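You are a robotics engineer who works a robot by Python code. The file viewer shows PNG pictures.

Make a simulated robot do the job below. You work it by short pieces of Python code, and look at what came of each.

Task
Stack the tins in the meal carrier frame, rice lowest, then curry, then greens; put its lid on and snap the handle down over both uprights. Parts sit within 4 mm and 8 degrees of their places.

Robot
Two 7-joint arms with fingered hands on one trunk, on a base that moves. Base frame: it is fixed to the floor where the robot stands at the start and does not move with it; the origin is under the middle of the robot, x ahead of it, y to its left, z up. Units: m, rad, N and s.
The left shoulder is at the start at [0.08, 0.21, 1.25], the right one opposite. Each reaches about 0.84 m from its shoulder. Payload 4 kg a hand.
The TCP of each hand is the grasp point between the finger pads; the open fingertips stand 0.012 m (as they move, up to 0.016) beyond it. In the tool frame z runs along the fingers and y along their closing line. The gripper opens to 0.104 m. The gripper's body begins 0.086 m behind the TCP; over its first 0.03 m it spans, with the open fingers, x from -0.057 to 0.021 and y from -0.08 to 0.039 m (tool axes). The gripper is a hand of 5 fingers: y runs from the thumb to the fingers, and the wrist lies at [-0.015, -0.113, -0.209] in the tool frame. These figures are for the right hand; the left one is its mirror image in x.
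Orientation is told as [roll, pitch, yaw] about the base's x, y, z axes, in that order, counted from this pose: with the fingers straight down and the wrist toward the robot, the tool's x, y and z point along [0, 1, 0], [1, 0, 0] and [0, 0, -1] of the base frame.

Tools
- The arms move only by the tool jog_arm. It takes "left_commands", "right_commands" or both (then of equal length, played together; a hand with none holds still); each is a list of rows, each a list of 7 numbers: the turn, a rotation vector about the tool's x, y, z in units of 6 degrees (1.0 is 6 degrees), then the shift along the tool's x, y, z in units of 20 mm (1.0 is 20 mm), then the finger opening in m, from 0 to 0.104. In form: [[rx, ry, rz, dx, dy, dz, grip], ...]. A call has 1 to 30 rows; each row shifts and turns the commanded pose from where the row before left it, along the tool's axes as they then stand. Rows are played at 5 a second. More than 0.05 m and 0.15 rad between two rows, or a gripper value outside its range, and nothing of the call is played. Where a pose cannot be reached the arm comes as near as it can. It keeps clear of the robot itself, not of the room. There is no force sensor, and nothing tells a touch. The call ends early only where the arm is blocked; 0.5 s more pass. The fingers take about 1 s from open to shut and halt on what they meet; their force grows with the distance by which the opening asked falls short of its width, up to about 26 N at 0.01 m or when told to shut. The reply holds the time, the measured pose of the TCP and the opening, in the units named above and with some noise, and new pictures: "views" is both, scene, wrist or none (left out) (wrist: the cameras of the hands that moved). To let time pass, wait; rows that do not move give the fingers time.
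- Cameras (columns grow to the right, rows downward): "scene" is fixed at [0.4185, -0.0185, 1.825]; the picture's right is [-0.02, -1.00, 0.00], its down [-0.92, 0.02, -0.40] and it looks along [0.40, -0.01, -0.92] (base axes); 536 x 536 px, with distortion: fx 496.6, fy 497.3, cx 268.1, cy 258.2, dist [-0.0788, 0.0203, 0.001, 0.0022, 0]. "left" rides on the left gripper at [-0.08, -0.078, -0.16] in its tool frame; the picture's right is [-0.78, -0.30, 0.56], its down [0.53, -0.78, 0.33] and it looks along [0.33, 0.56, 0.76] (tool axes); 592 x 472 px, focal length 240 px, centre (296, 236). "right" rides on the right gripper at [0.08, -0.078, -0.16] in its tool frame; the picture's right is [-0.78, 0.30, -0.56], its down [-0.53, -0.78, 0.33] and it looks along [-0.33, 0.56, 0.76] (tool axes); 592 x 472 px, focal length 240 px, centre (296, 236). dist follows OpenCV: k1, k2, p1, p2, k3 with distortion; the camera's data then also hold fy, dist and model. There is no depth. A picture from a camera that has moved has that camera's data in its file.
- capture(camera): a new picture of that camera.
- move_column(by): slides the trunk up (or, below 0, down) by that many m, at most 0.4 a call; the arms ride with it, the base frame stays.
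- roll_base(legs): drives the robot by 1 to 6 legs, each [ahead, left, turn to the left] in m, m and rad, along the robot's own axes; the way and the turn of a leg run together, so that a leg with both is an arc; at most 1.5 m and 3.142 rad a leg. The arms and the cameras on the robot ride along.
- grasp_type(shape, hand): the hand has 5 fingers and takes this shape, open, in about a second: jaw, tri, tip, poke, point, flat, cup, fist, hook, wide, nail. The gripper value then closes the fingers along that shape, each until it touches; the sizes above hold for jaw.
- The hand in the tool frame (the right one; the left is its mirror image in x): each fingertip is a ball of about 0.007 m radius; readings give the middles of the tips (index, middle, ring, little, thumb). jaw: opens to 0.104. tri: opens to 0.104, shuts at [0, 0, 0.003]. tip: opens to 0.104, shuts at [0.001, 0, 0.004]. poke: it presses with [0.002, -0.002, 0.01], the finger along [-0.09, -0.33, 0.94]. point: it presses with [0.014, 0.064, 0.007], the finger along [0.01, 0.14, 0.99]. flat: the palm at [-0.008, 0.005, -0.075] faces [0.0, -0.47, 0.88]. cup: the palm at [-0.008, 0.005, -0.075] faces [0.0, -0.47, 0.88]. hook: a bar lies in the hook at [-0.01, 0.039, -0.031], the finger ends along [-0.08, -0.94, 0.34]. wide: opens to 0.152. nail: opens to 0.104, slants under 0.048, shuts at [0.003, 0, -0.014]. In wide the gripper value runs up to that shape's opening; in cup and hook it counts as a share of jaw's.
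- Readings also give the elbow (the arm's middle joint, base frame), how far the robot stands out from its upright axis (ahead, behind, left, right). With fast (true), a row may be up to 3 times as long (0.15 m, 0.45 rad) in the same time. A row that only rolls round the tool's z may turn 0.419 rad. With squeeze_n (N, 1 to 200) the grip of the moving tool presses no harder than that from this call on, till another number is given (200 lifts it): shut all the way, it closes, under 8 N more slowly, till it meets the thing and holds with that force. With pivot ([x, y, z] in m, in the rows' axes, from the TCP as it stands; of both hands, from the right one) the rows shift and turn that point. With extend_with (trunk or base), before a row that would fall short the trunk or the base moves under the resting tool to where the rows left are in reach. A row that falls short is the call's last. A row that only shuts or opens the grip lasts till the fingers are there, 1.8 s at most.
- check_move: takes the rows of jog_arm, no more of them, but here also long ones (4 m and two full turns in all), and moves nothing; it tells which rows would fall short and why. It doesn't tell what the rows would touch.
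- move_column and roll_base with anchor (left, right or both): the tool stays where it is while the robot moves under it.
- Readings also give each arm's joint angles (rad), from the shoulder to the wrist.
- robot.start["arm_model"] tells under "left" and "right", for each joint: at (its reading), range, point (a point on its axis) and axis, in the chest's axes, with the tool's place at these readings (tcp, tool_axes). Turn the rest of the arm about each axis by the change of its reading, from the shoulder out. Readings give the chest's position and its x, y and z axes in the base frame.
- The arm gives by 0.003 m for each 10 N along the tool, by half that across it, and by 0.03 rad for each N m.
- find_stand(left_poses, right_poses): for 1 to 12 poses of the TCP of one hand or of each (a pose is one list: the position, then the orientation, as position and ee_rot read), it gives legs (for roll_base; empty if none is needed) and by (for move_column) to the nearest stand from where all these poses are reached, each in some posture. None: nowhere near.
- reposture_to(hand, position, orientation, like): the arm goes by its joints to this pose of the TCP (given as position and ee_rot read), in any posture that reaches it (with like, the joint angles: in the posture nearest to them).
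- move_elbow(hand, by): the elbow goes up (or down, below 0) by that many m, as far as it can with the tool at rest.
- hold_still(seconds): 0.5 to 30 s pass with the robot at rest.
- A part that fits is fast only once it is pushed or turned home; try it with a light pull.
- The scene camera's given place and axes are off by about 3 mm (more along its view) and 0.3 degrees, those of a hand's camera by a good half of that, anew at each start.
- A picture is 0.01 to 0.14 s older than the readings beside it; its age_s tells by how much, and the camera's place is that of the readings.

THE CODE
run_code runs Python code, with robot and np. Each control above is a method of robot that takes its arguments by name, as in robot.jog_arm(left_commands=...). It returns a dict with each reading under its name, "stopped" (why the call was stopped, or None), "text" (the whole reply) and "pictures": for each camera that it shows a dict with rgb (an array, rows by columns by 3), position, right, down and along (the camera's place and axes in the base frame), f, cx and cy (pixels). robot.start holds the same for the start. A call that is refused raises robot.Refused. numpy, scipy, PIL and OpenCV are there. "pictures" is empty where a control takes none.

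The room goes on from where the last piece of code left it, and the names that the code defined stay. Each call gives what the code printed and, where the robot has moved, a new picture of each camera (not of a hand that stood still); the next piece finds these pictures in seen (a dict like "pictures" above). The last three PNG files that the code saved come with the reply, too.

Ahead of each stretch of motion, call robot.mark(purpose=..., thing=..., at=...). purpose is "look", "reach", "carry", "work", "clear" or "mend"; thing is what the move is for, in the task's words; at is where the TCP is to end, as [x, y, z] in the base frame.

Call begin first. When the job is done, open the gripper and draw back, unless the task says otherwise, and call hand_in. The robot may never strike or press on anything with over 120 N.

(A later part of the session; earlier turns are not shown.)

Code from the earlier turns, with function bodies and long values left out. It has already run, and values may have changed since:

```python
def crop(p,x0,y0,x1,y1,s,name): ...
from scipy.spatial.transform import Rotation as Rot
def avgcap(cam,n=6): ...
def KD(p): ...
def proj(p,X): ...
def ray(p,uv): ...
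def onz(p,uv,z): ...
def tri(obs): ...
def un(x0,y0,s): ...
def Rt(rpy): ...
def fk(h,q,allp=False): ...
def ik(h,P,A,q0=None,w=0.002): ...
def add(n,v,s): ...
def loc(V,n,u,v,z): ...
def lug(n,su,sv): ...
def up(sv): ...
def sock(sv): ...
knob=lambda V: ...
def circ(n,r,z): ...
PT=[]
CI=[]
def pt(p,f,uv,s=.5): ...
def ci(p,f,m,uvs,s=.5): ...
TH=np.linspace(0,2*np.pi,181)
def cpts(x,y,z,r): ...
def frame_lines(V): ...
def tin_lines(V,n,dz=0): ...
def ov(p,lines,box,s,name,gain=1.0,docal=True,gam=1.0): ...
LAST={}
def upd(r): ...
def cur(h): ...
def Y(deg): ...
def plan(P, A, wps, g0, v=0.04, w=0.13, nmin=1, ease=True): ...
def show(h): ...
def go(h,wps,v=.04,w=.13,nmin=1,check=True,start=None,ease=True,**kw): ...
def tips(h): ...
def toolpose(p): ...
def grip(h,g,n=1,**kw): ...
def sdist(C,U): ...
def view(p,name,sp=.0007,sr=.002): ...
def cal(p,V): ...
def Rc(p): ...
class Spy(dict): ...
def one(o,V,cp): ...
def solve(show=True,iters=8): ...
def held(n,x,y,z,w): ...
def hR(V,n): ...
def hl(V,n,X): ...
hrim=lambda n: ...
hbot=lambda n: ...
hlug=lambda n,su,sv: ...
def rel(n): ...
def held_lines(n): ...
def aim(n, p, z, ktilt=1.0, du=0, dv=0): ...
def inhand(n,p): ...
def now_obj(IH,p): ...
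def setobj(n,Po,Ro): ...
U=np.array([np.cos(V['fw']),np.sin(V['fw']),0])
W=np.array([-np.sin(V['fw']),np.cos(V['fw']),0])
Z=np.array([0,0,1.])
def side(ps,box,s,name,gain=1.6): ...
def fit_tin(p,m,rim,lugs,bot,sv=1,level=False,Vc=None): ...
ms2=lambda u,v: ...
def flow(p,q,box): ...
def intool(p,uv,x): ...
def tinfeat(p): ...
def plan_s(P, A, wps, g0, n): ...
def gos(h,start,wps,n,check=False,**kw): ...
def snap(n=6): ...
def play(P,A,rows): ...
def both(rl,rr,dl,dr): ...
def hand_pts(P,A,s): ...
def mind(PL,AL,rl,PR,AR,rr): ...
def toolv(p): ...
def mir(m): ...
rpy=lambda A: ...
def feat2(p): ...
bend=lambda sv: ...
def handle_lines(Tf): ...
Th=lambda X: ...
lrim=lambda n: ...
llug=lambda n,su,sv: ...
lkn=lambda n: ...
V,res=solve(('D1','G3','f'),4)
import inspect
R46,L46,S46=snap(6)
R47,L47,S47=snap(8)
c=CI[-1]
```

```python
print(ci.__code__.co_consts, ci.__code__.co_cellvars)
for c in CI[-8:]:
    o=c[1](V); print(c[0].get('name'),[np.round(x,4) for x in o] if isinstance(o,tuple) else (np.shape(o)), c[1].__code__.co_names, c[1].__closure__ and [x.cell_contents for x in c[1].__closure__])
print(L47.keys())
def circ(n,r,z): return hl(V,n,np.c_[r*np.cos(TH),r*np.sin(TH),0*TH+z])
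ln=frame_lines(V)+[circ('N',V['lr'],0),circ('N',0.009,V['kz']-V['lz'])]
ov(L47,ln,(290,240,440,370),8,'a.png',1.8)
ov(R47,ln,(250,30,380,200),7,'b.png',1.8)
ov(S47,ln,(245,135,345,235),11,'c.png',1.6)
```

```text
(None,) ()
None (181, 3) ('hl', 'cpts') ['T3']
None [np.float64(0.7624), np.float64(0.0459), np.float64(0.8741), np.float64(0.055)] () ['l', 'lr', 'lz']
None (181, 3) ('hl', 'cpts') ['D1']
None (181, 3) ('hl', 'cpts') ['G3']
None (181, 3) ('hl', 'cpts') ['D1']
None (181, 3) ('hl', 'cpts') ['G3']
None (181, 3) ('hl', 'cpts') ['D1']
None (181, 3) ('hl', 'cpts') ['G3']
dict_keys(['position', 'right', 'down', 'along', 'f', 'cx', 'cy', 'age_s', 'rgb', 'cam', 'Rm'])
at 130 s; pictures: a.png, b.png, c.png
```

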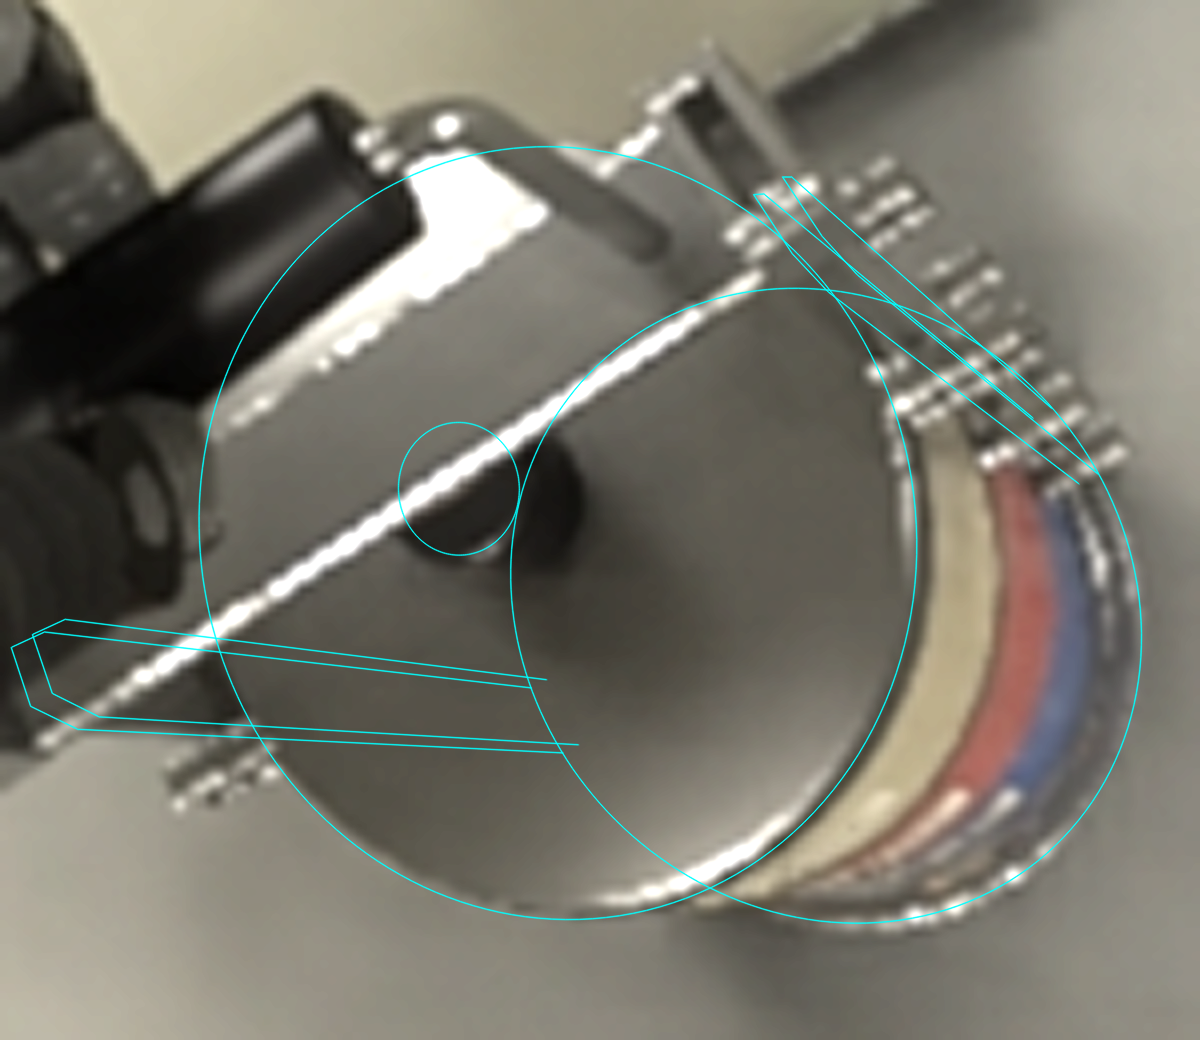

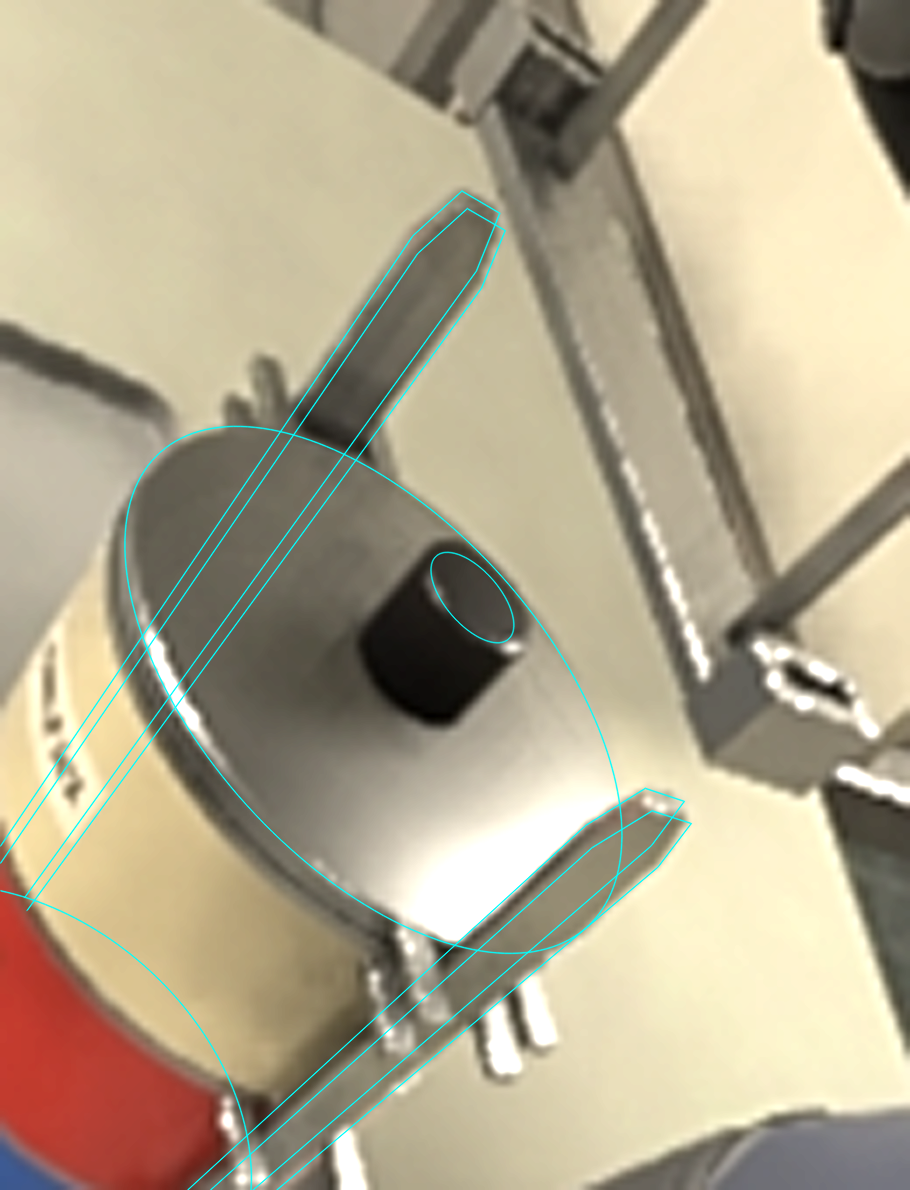

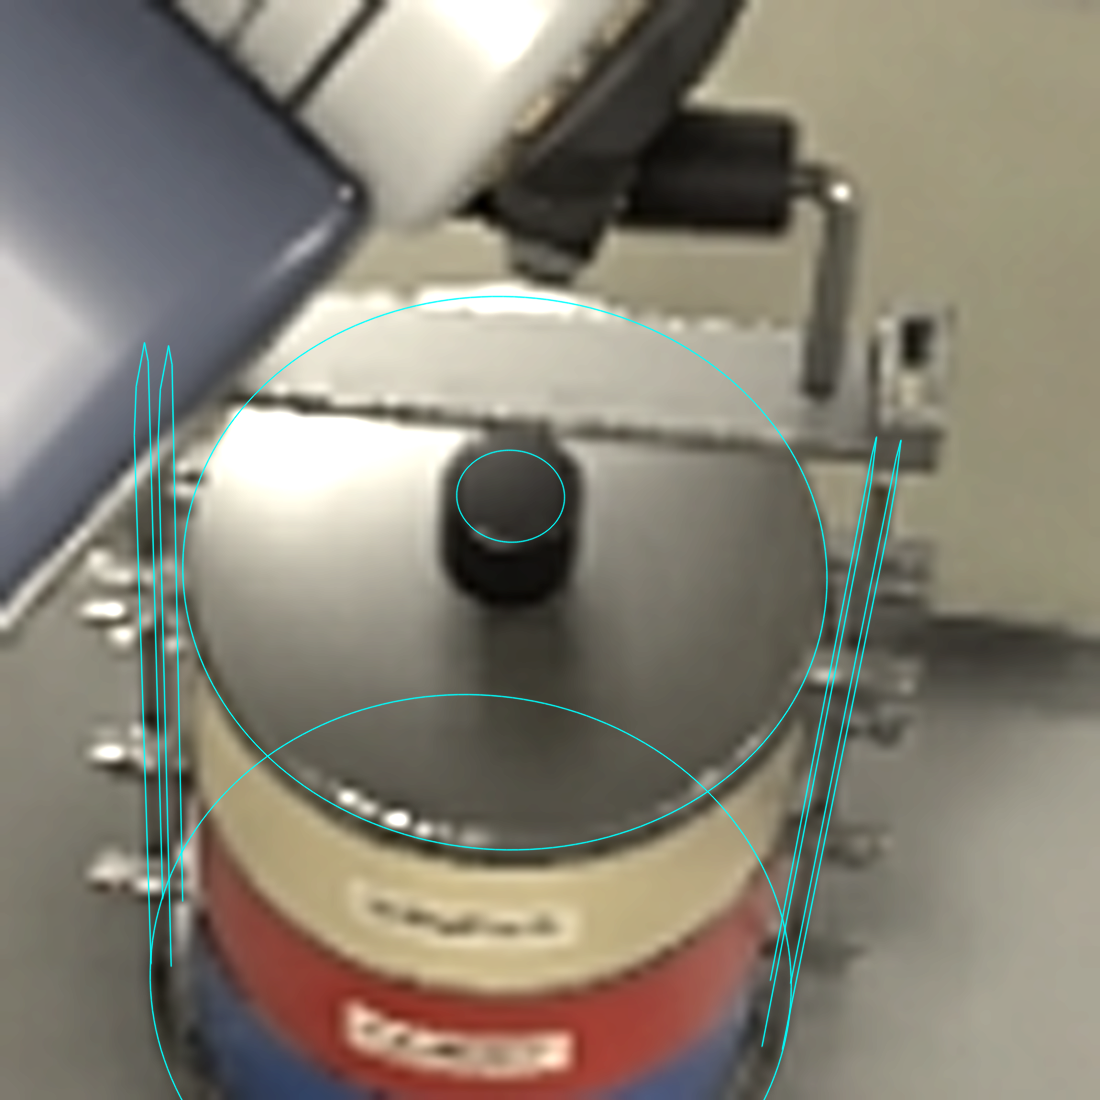

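```python
from scipy.optimize import least_squares
HD=dict(sa=.0105,sb=.005,sh=.012,hs=V['hs'],pp=.048,st=.003,bz=V['bz']-V['hz'],bl=V['bl'],wa=.0105)
HS=dict(sa=.002,sb=.002,sh=.003,hs=.0005,pp=.003,st=.002,bz=.002,bl=.001,wa=.002)
F0=np.array([V['fx'],V['fy'],0]); RF=np.c_[U,W,Z]
def HT(q):  # q: u,v,z,rx,ry,rz in frame axes
    Rm=RF@Rot.from_rotvec(q[3:6]).as_matrix(); o=F0+RF@np.array(q[:3])
    return lambda X: o+np.asarray(X,float)@Rm.T
def cor(sv,sx,so,top): return lambda D:[sx*D['sa'],sv*(D['hs']+so*D['sb']),0 if top else -D['sh']]
def slot(sv): return lambda D:[0,sv*D['hs'],0]
def post(sv): return lambda D:[0,sv*D['pp'],-D['sh']+D['st']]
def bar(sv): return lambda D:[0,sv*D['bl'],D['bz']]
def edge(sx,top): return lambda D:[[sx*D['wa'],-.05,-D['sh']+top*D['st']],[sx*D['wa'],.05,-D['sh']+top*D['st']]]
def hfit(obs,q0,free=True,pr=True):
    ks=list(HD) if free else []
    def res(x):
        D=dict(HD); D.update(zip(ks,x[6:])); T=HT(x[:6]); r=[]
        for c,f,uv,s in obs:
            X=np.atleast_2d(T(f(D))); pp=np.atleast_2d(proj(c,X))[:,:2]
            if len(X)==1: r+=list((pp[0]-uv)/s)
            else:
                d=pp[1]-pp[0]; n=np.array([-d[1],d[0]])/np.linalg.norm(d); r+=[n@(pp[0]-uv)/s,0]
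        return np.r_[r,[(D[k]-HD[k])/HS[k] for k in ks]]
    s=least_squares(res,np.r_[q0,[HD[k] for k in ks]],x_scale=1e-3,loss='soft_l1',f_scale=1.5)
    D=dict(HD); D.update(zip(ks,s.x[6:])); sd=np.sqrt(np.diag(np.linalg.inv(s.jac.T@s.jac)))
    if pr:
        print('res',np.round(res(s.x)[:2*len(obs)].reshape(-1,2),1).tolist())
        print('uvz mm',np.round(s.x[:3]*1e3,1),'rot deg',np.round(np.degrees(s.x[3:6]),2),'sd',np.round(sd[:3]*1e3,2),np.round(np.degrees(sd[3:6]),2))
        print({k:round(float(v)*1e3,1) for k,v in D.items()})
        T=HT(s.x[:6])
        for sv in (1,-1): print('socket bottom',sv,np.round(((T([0,sv*D['hs'],-D['sh']])-F0)@RF-[0,sv*V['fu'],V['ft']])*1e3,1))
    return s.x[:6],D
cR,cL,cS=cal(R47,V),cal(L47,V),cal(S47,V)
a=un(325,105,20); b=un(295,15,20); c=un(355,238,20); d=un(270,230,8); e=un(245,135,12); g=un(250,0,7)
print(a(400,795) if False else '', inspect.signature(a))
```

```text
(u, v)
at 130 s; pictures: none, as the robot has not moved
```

```python
A_=lambda f,u,v:np.array(f(u,v),float)
offR=np.mean([proj(cR,np.atleast_2d(up(-1)(V)))[0][:2]-A_(a,400,795),proj(cR,np.atleast_2d(up(1)(V)))[0][:2]-A_(b,465,875)],0)
print(proj(cR,np.atleast_2d(up(-1)(V))),a(400,795),proj(cR,np.atleast_2d(up(1)(V))),b(465,875),offR)
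def oR(f,fn,u,v,s=.5): return (cR,f,A_(fn,u,v)+offR,s)
def oL(f,fn,u,v,s=.7): return (cL,f,A_(fn,u,v)+[0,.4],s)
def oS(f,fn,u,v,s=.4): return (cS,f,A_(fn,u,v),s)
obs=[oR(slot(-1),a,838,452),oR(cor(-1,-1,-1,1),a,660,345,.8),oR(cor(-1,-1,1,1),a,715,500),oR(cor(-1,1,1,1),a,1015,605,.8),oR(cor(-1,-1,1,0),a,522,678),oR(cor(-1,1,1,0),a,800,778),
 oR(slot(1),b,722,437),oR(cor(1,-1,1,1),b,550,265,.8),oR(cor(1,-1,-1,1),b,620,420),oR(cor(1,-1,-1,0),b,455,640,.8),oR(cor(1,-1,1,0),b,385,515,.8),
 oR(post(-1),a,625,315,1),oR(post(1),b,690,790,1),oR(bar(-1),g,1045,482,1),
 oR(edge(-1,0),a,275,5),oR(edge(-1,0),b,648,1195),oR(edge(-1,1),a,350,5),oR(edge(-1,1),a,512,425),
 oL(slot(-1),c,520,400),oL(cor(-1,1,1,1),c,470,145),oL(cor(-1,-1,1,1),c,755,530),oL(cor(-1,1,-1,1),c,290,265),oL(cor(-1,-1,-1,1),c,560,660,1),oL(post(-1),c,325,650),
 oL(edge(-1,1),d,205,825),oL(edge(-1,1),d,915,358),oL(bar(-1),d,520,245,1.2),
 oS(slot(-1),e,996,390),oS(post(-1),e,892,425),oS(bar(-1),e,862,190),oS(edge(-1,0),e,300,447,.5),oS(edge(-1,0),e,900,500,.5)]
q47,D47=hfit(obs,[0,0,1.097,0,0,0])
def hlines(T,D):
    L=[]
    for sv in (1,-1):
        for top in (0,1): L.append(T([cor(sv,sx,so,top)(D) for sx,so in [(1,1),(1,-1),(-1,-1),(-1,1),(1,1)]]))
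        for sx in (1,-1):
            for so in (1,-1): L.append(T([cor(sv,sx,so,0)(D),cor(sv,sx,so,1)(D)]))
        L.append(T([post(sv)(D),[0,sv*D['pp'],D['bz']],[0,0,D['bz']]]))
        L.append(T(np.c_[.008*np.cos(TH),0*TH+sv*D['bl'],D['bz']+.008*np.sin(TH)]))
        L.append(T(edge(sv,1)(D)))
    return L
ln=hlines(HT(q47),D47)
ov(R47,ln,(270,0,420,170),7,'a.png',1.6); ov(L47,ln,(270,230,430,370),8,'b.png',1.8); ov(S47,ln,(245,135,345,215),12,'c.png',1.6)
```

```text
[[344.9987 144.658 ]] [344.525 144.275] [[318.609   59.6418]] [317.775  58.275] [0.6538 0.8749]
res [[-0.7, 0.4], [-0.3, -2.3], [1.0, -0.8], [-1.0, -0.5], [-0.3, -0.4], [-0.7, -1.3], [0.0, 0.4], [0.2, 0.5], [-1.3, -0.6], [-0.2, 0.3], [1.0, -0.6], [-1.4, 1.1], [-0.1, 0.1], [0.1, -0.4], [-0.3, 0.0], [0.2, 0.0], [0.1, 0.0], [-0.5, 0.0], [-0.1, -1.0], [0.7, -1.2], [1.0, -1.0], [-0.3, 0.0], [-0.1, -0.2], [-1.2, -1.9], [0.5, 0.0], [0.4, 0.0], [0.7, -0.9], [0.8, 1.0], [0.1, -0.8], [-0.1, 0.6], [-0.4, 0.0], [-0.2, 0.0]]
uvz mm [  -1.8   -1.9 1096. ] rot deg [-0.7   0.88  2.31] sd [0.35 0.43 0.31] [0.24 0.75 0.32]
{'sa': 10.9, 'sb': 5.2, 'sh': 13.0, 'hs': 60.4, 'pp': 45.6, 'st': 4.0, 'bz': 45.0, 'bl': 36.7, 'wa': 11.1}
socket bottom 1 [-4.5 -2.1 13.5]
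socket bottom -1 [ 0.4 -2.  15. ]
at 130 s; pictures: a.png, b.png, c.png
```

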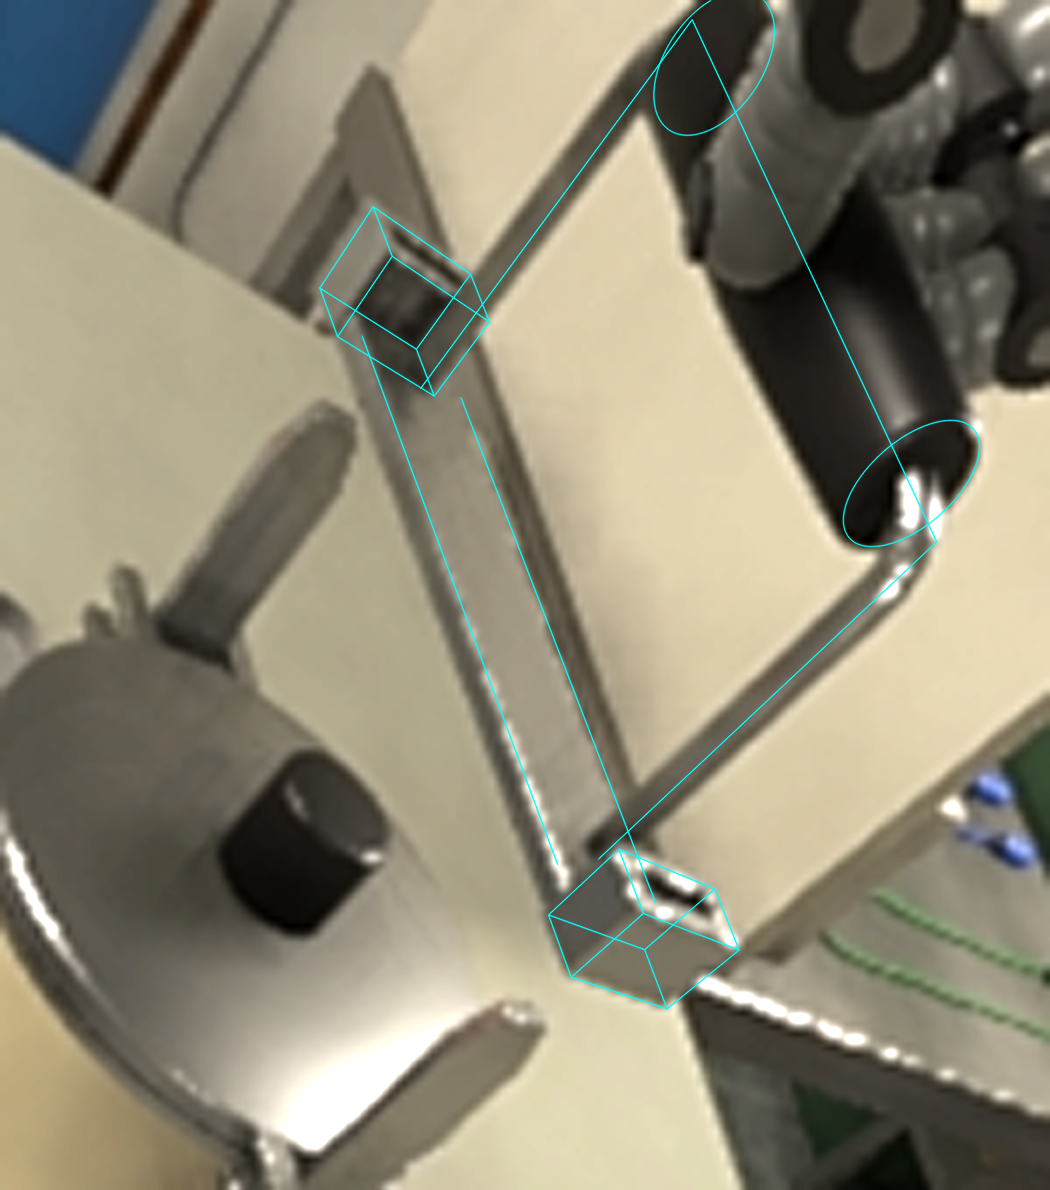

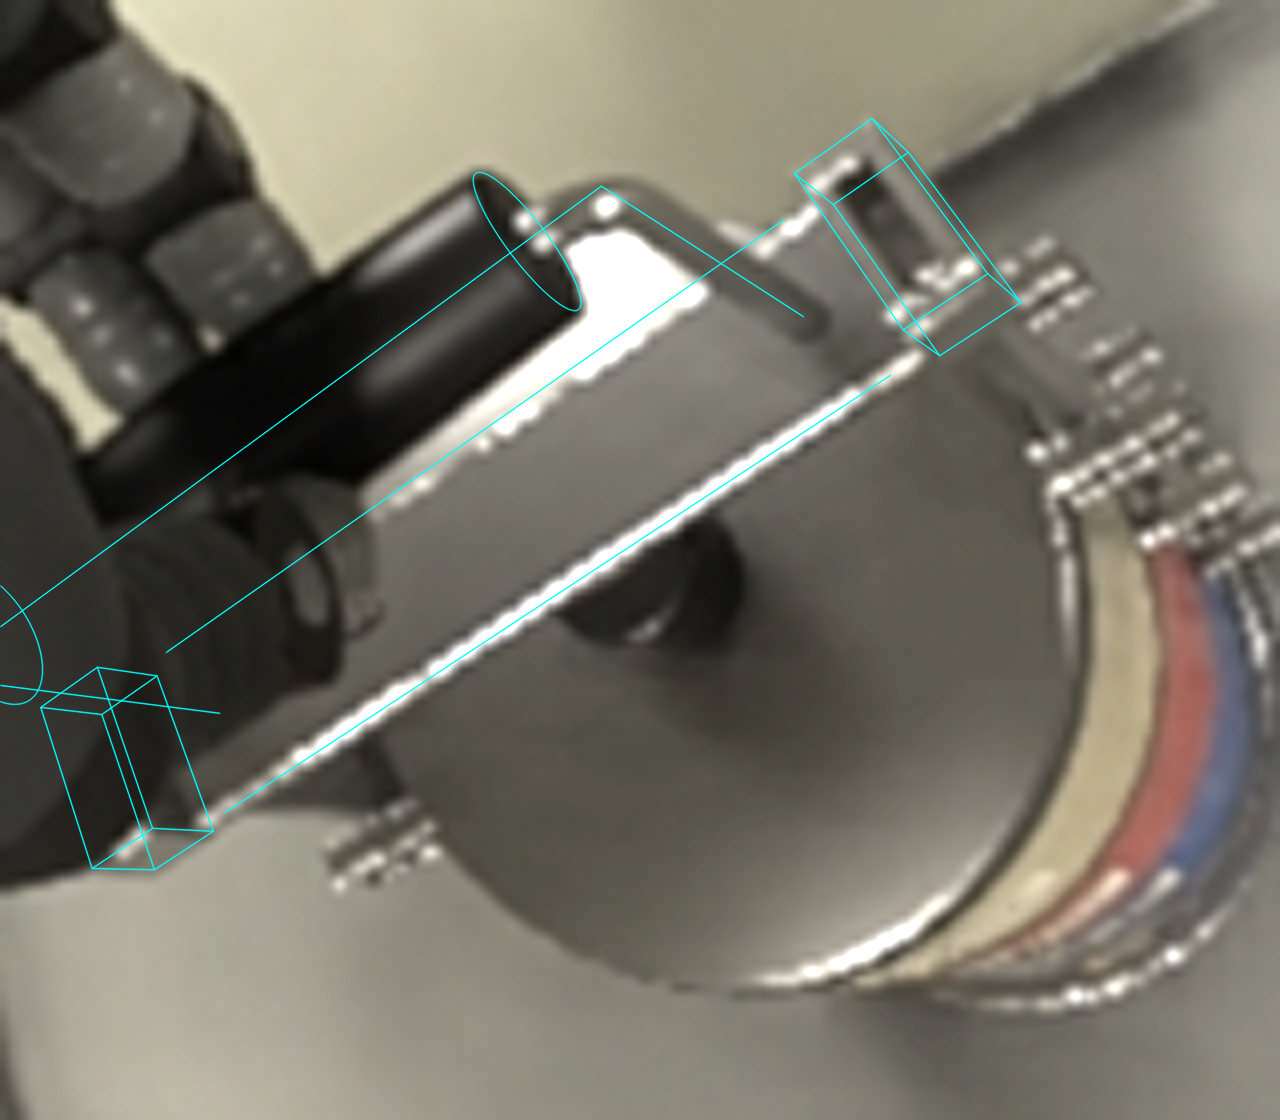

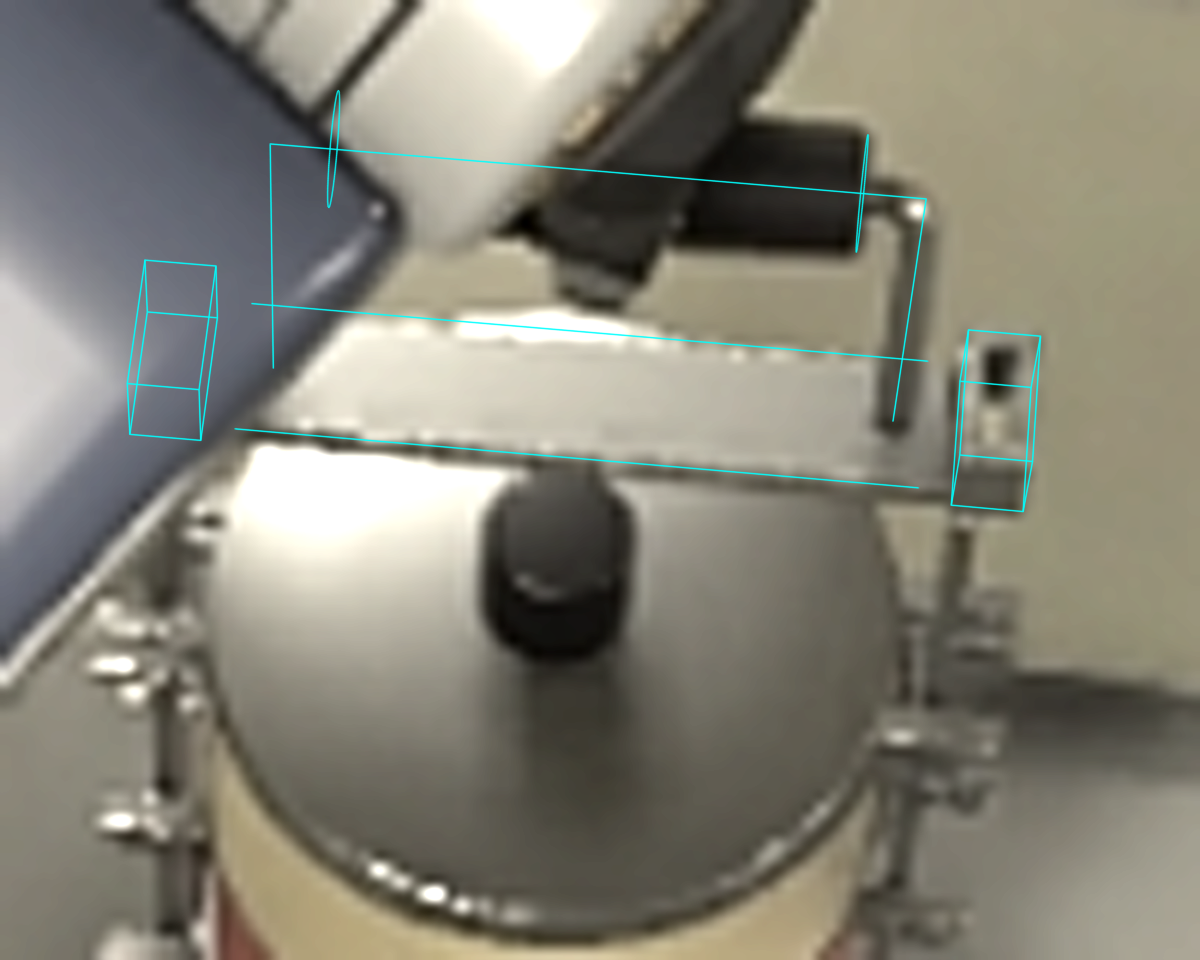

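```python
def htarget(q,qt,P,A):
    Rc_=RF@Rot.from_rotvec(q[3:6]).as_matrix(); oc=F0+RF@np.array(q[:3])
    Rt_=RF@Rot.from_rotvec(qt[3:6]).as_matrix(); ot=F0+RF@np.array(qt[:3])
    dR=Rt_@Rc_.T
    return ot+dR@(P-oc), dR@A
P0,A0=toolpose(L47)
P1,A1=htarget(q47,np.array([0,0,1.0855,0,np.radians(.3),0]),P0,A0)
print(P1,(P1-P0)*1e3)
robot.mark(purpose='carry',thing='handle',at=[float(x) for x in P1])
r=gos('left',(P0,A0),[(P1,A1,0.0)],4)
R48,L48,S48=snap(8)
print(toolpose(L48))
HD.update(D47)
qn=np.array([0,0,1.0855,0,np.radians(.3),0])
ln=hlines(HT(qn),HD)
ov(R48,ln,(280,10,420,180),7,'a.png',1.6); ov(L48,ln,(270,230,430,370),8,'b.png',1.8); ov(S48,ln,(245,135,345,215),12,'c.png',1.6)
```

```text
[ 0.9125 -0.0828  1.133 ] [  1.4131   1.0044 -10.5703]
max step 0.0042 0.017
left [ 0.9123 -0.0834  1.134 ] [  0.8   -0.4  -14.61] gap 0.012 q [-0.056, 1.166, -0.77, 1.201, 0.433, -1.518, 0.541] t 131.4 stopped None
 err [-0.1929 -0.5613  1.0341] [-0.61  0.36  0.11]
(array([ 0.9115, -0.0821,  1.1339]), array([[ 0.2534,  0.9673,  0.0099],
       [ 0.9673, -0.2535,  0.013 ],
       [ 0.0151,  0.0063, -0.9999]]))
at 131 s; pictures: scene, left, a.png, b.png, c.png
```

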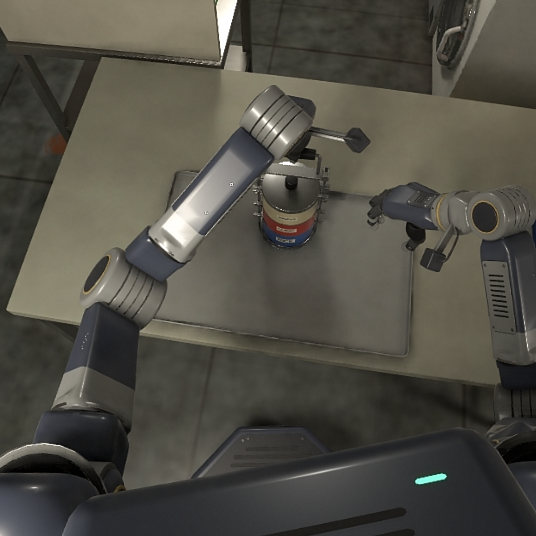

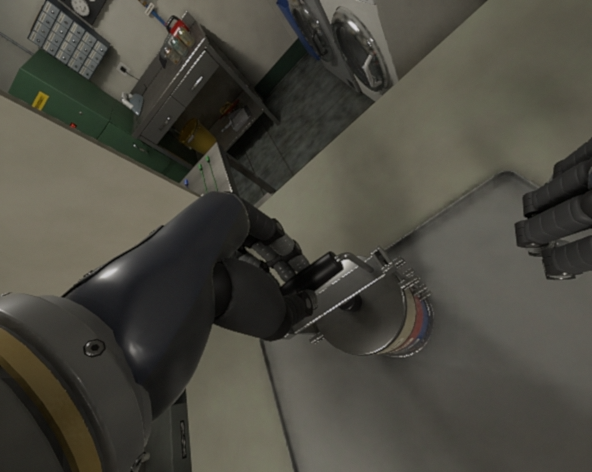

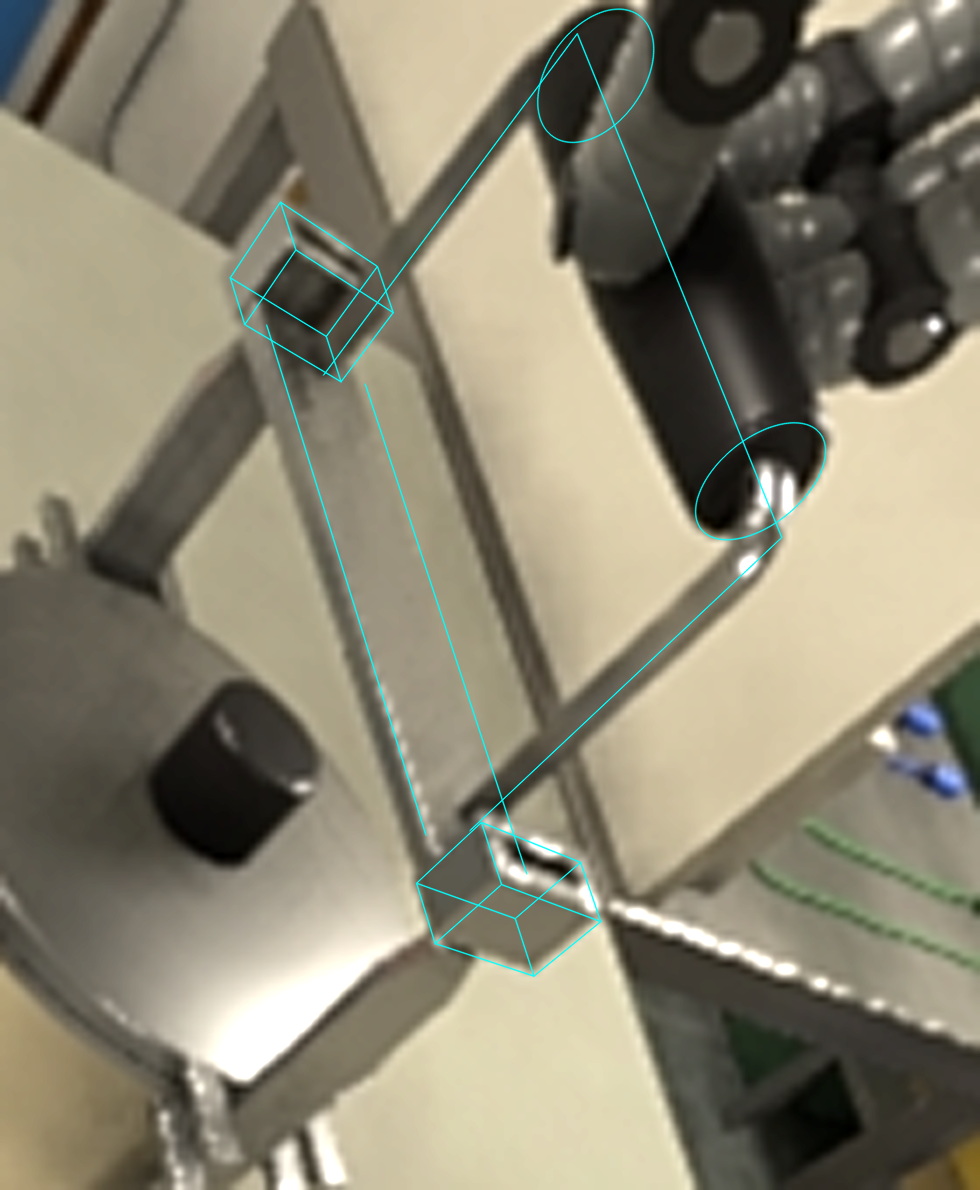

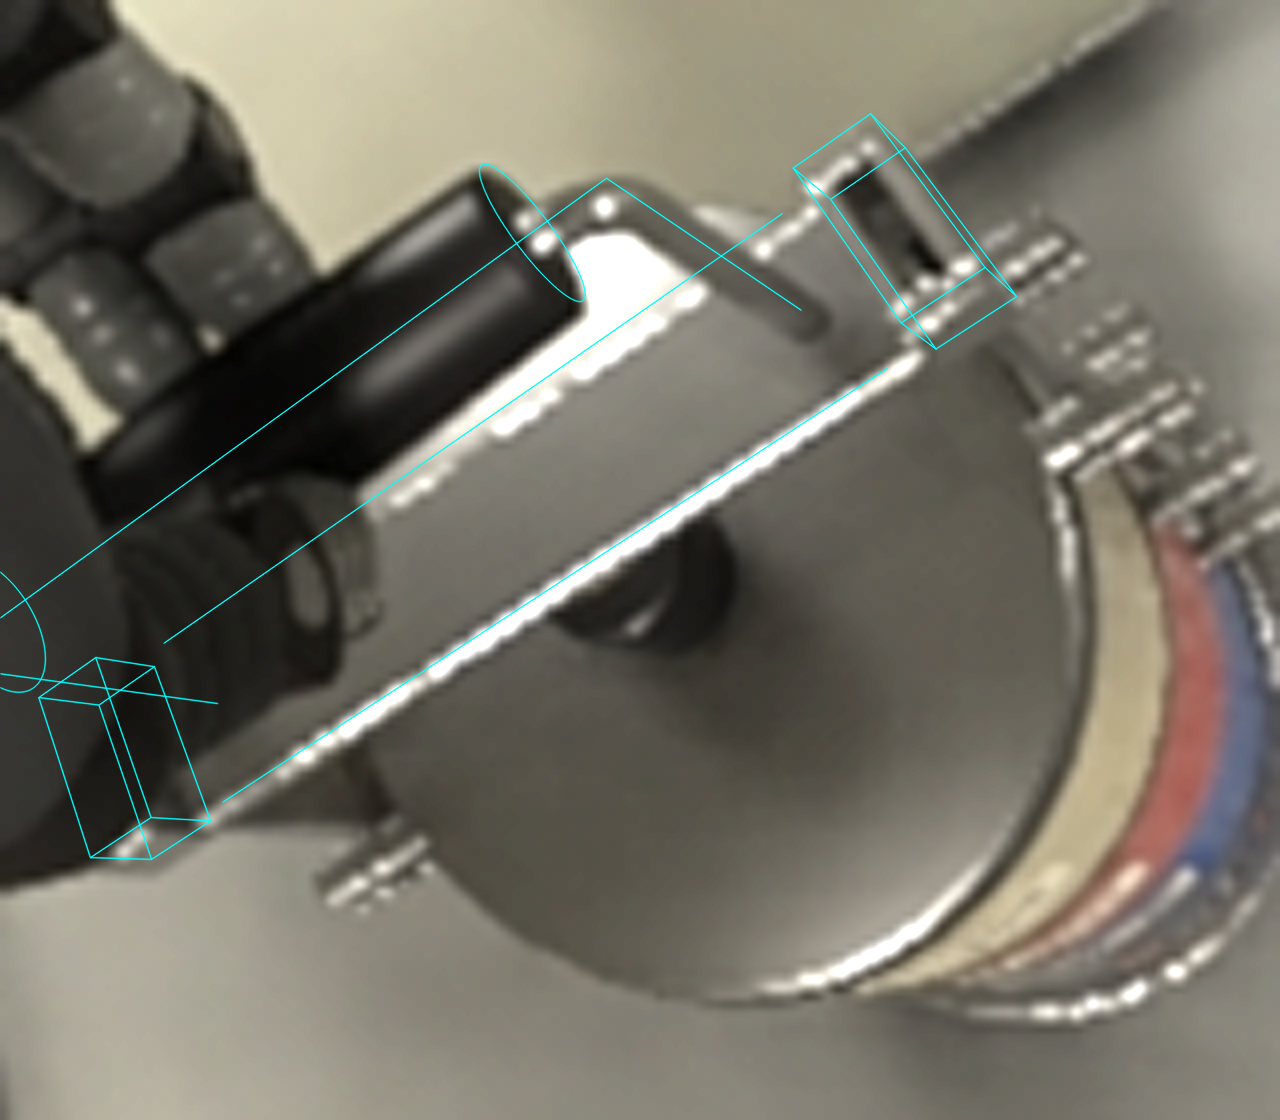

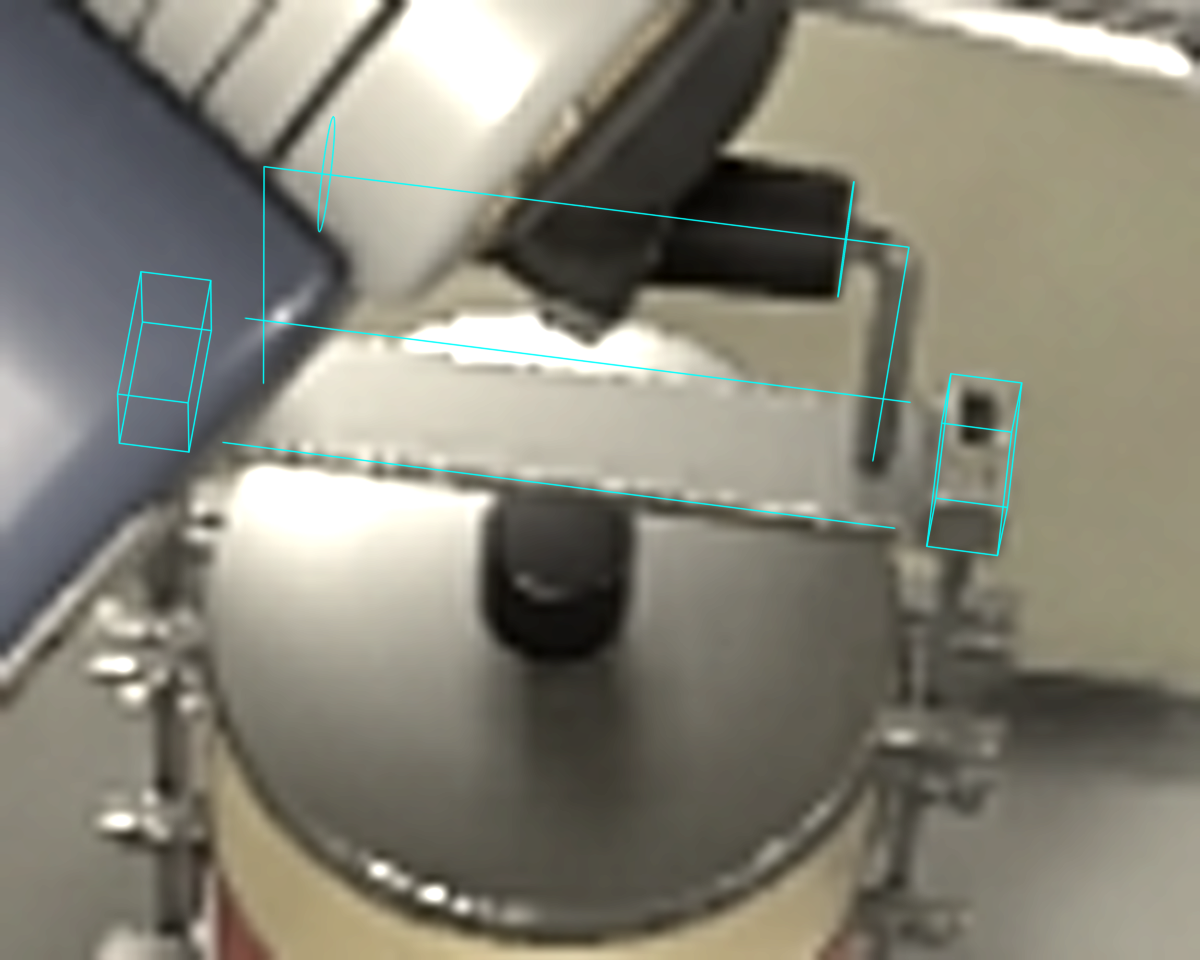

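```python
def down(dz,n):
    P0,A0=cur('left')[:2] if False else toolpose(Lc)
    return gos('left',(P0,A0),[(P0+[0,0,-dz],A0,0.0)],n)
Lc=L48
robot.mark(purpose='carry',thing='handle',at=[0.912,-0.0825,1.124])
r=down(0.009,4)
R49,L49,S49=snap(8); Lc=L49
print(toolpose(L49)); print(flow(L48,L49,(318,250,350,275)), flow(R48,R49,(280,110,330,140)))
qn=np.array([0,0,1.0765,0,np.radians(.3),0])
ln=hlines(HT(qn),HD)
ov(R49,ln,(280,10,420,180),7,'a.png',1.6); ov(L49,ln,(270,230,430,370),8,'b.png',1.8); ov(S49,ln,(245,135,345,215),12,'c.png',1.6)
```

```text
max step 0.0036 0.0
left [ 0.9125 -0.0833  1.1241] [  0.8   -0.4  -14.61] gap 0.0119 q [-0.054, 1.147, -0.773, 1.201, 0.424, -1.503, 0.543] t 132.4 stopped None
 err [ 0.9974 -1.1907 -0.8179] [-0.07 -0.02  0.07]
(array([ 0.9115, -0.0825,  1.125 ]), array([[ 0.2507,  0.968 ,  0.0092],
       [ 0.968 , -0.2508,  0.0118],
       [ 0.0137,  0.006 , -0.9999]]))
(array([ 0.13, -0.12], dtype=float32), 0.99) (array([-0.07, -0.02], dtype=float32), 0.971)
at 132 s; pictures: scene, left, a.png, b.png, c.png
```

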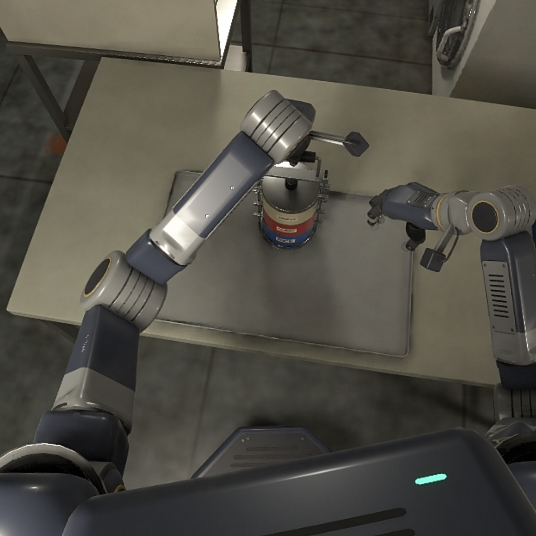

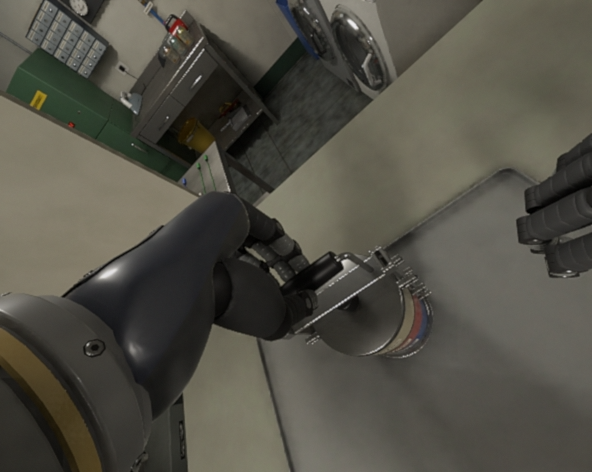

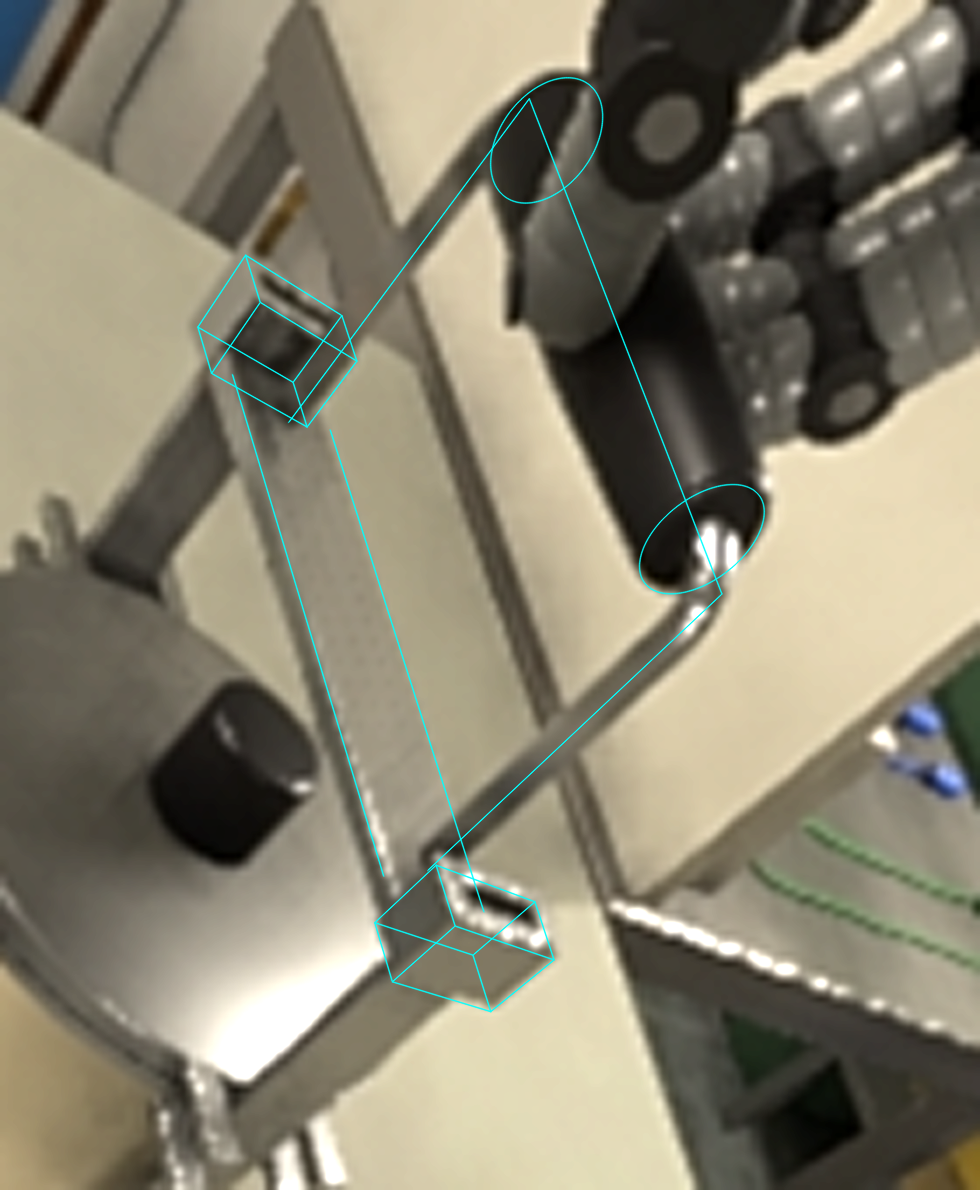

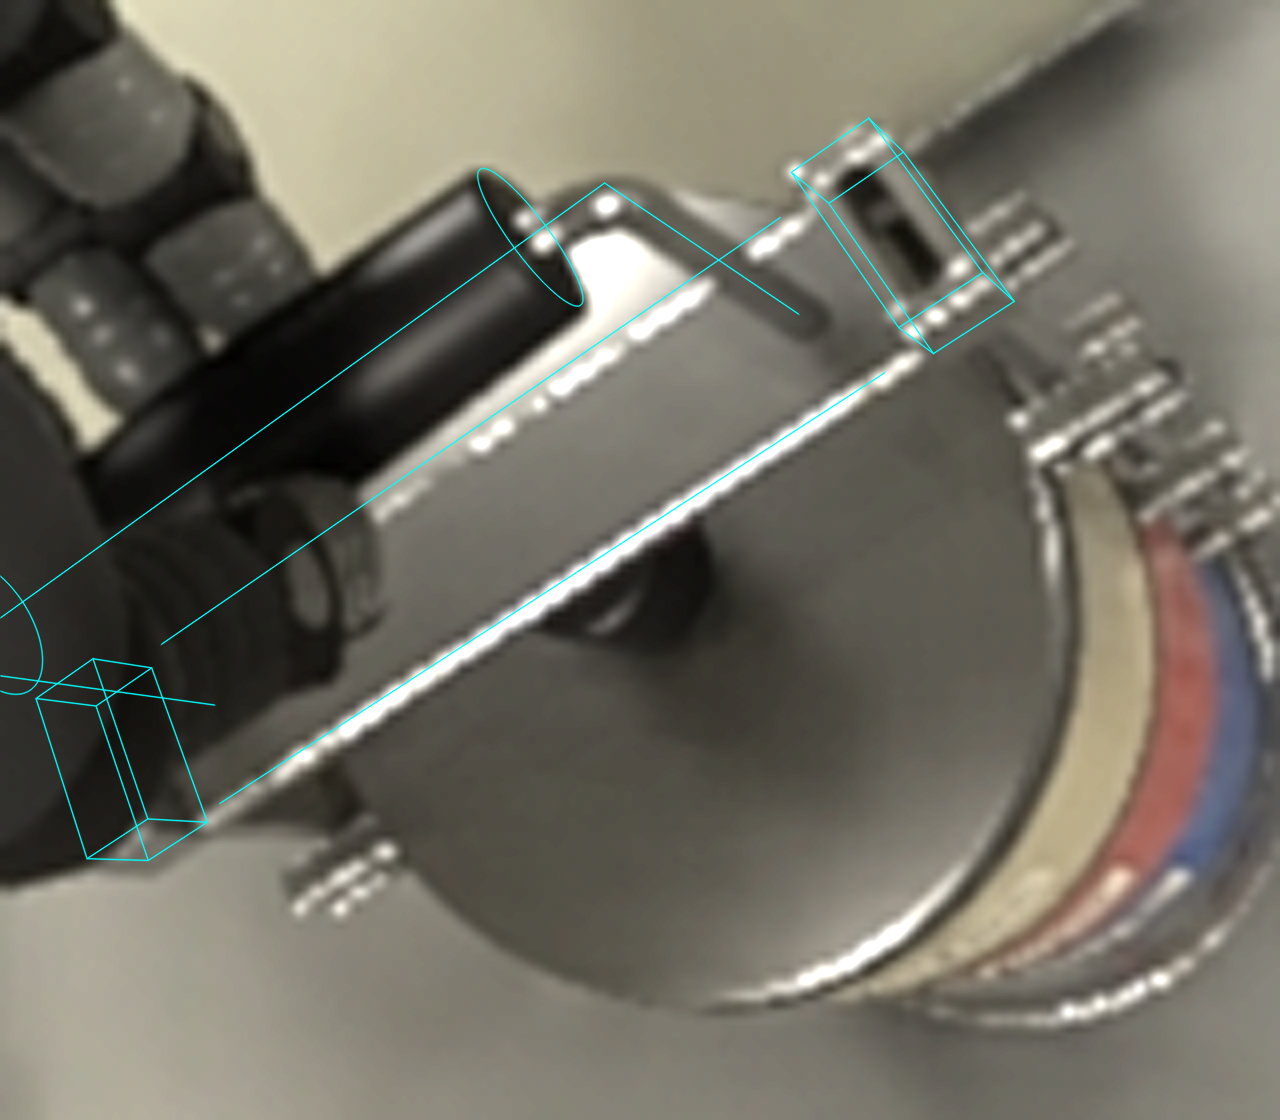

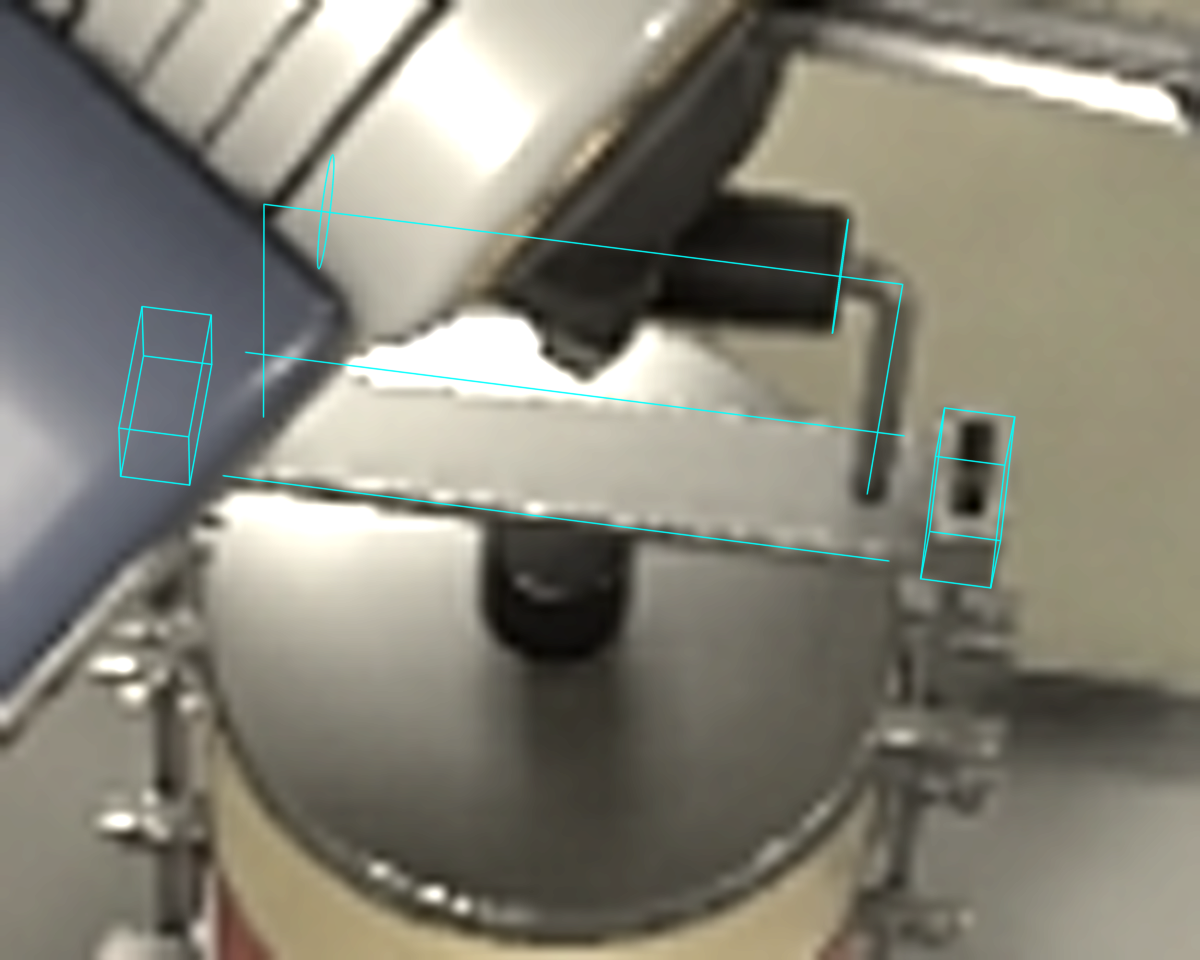

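```python
robot.mark(purpose='work',thing='handle',at=[0.912,-0.0825,1.106])
r=down(0.019,7)
R50,L50,S50=snap(8); Lc=L50
print(toolpose(L50)); print(LAST['left_fingertips']); print(flow(L49,L50,(318,250,350,275)), flow(R49,R50,(250,130,300,190)))
qn=np.array([0,0,1.0575,0,np.radians(.3),0])
ln=hlines(HT(qn),HD)
ov(R50,ln,(270,20,410,190),7,'a.png',1.6); ov(L50,ln,(270,230,430,370),8,'b.png',1.8); side([R50],(270,20,410,190),7,'c.png',1.6)
```

```text
max step 0.0036 0.0
left [ 0.912  -0.0846  1.1089] [  0.86  -0.74 -14.55] gap 0.0119 q [-0.049, 1.11, -0.784, 1.203, 0.405, -1.466, 0.545] t 134.1 stopped None
 err [ 0.4652 -2.0623  2.9195] [-0.03 -0.41 -0.03]
(array([ 0.9114, -0.0829,  1.1094]), array([[ 0.2534,  0.9672,  0.0161],
       [ 0.9673, -0.2536,  0.0104],
       [ 0.0141,  0.013 , -0.9998]]))
[[-0.0041, 0.0137, 0.0032], [0.0113, 0.0143, 0.004], [0.0272, 0.011, -0.0004], [0.0439, 0.0108, -0.0126], [0.0014, -0.0154, 0.0029]]
(array([0.11, 0.39], dtype=float32), 0.886) (array([0.45, 0.17], dtype=float32), 0.96)
at 134 s; pictures: scene, left, a.png, b.png, c.png
```

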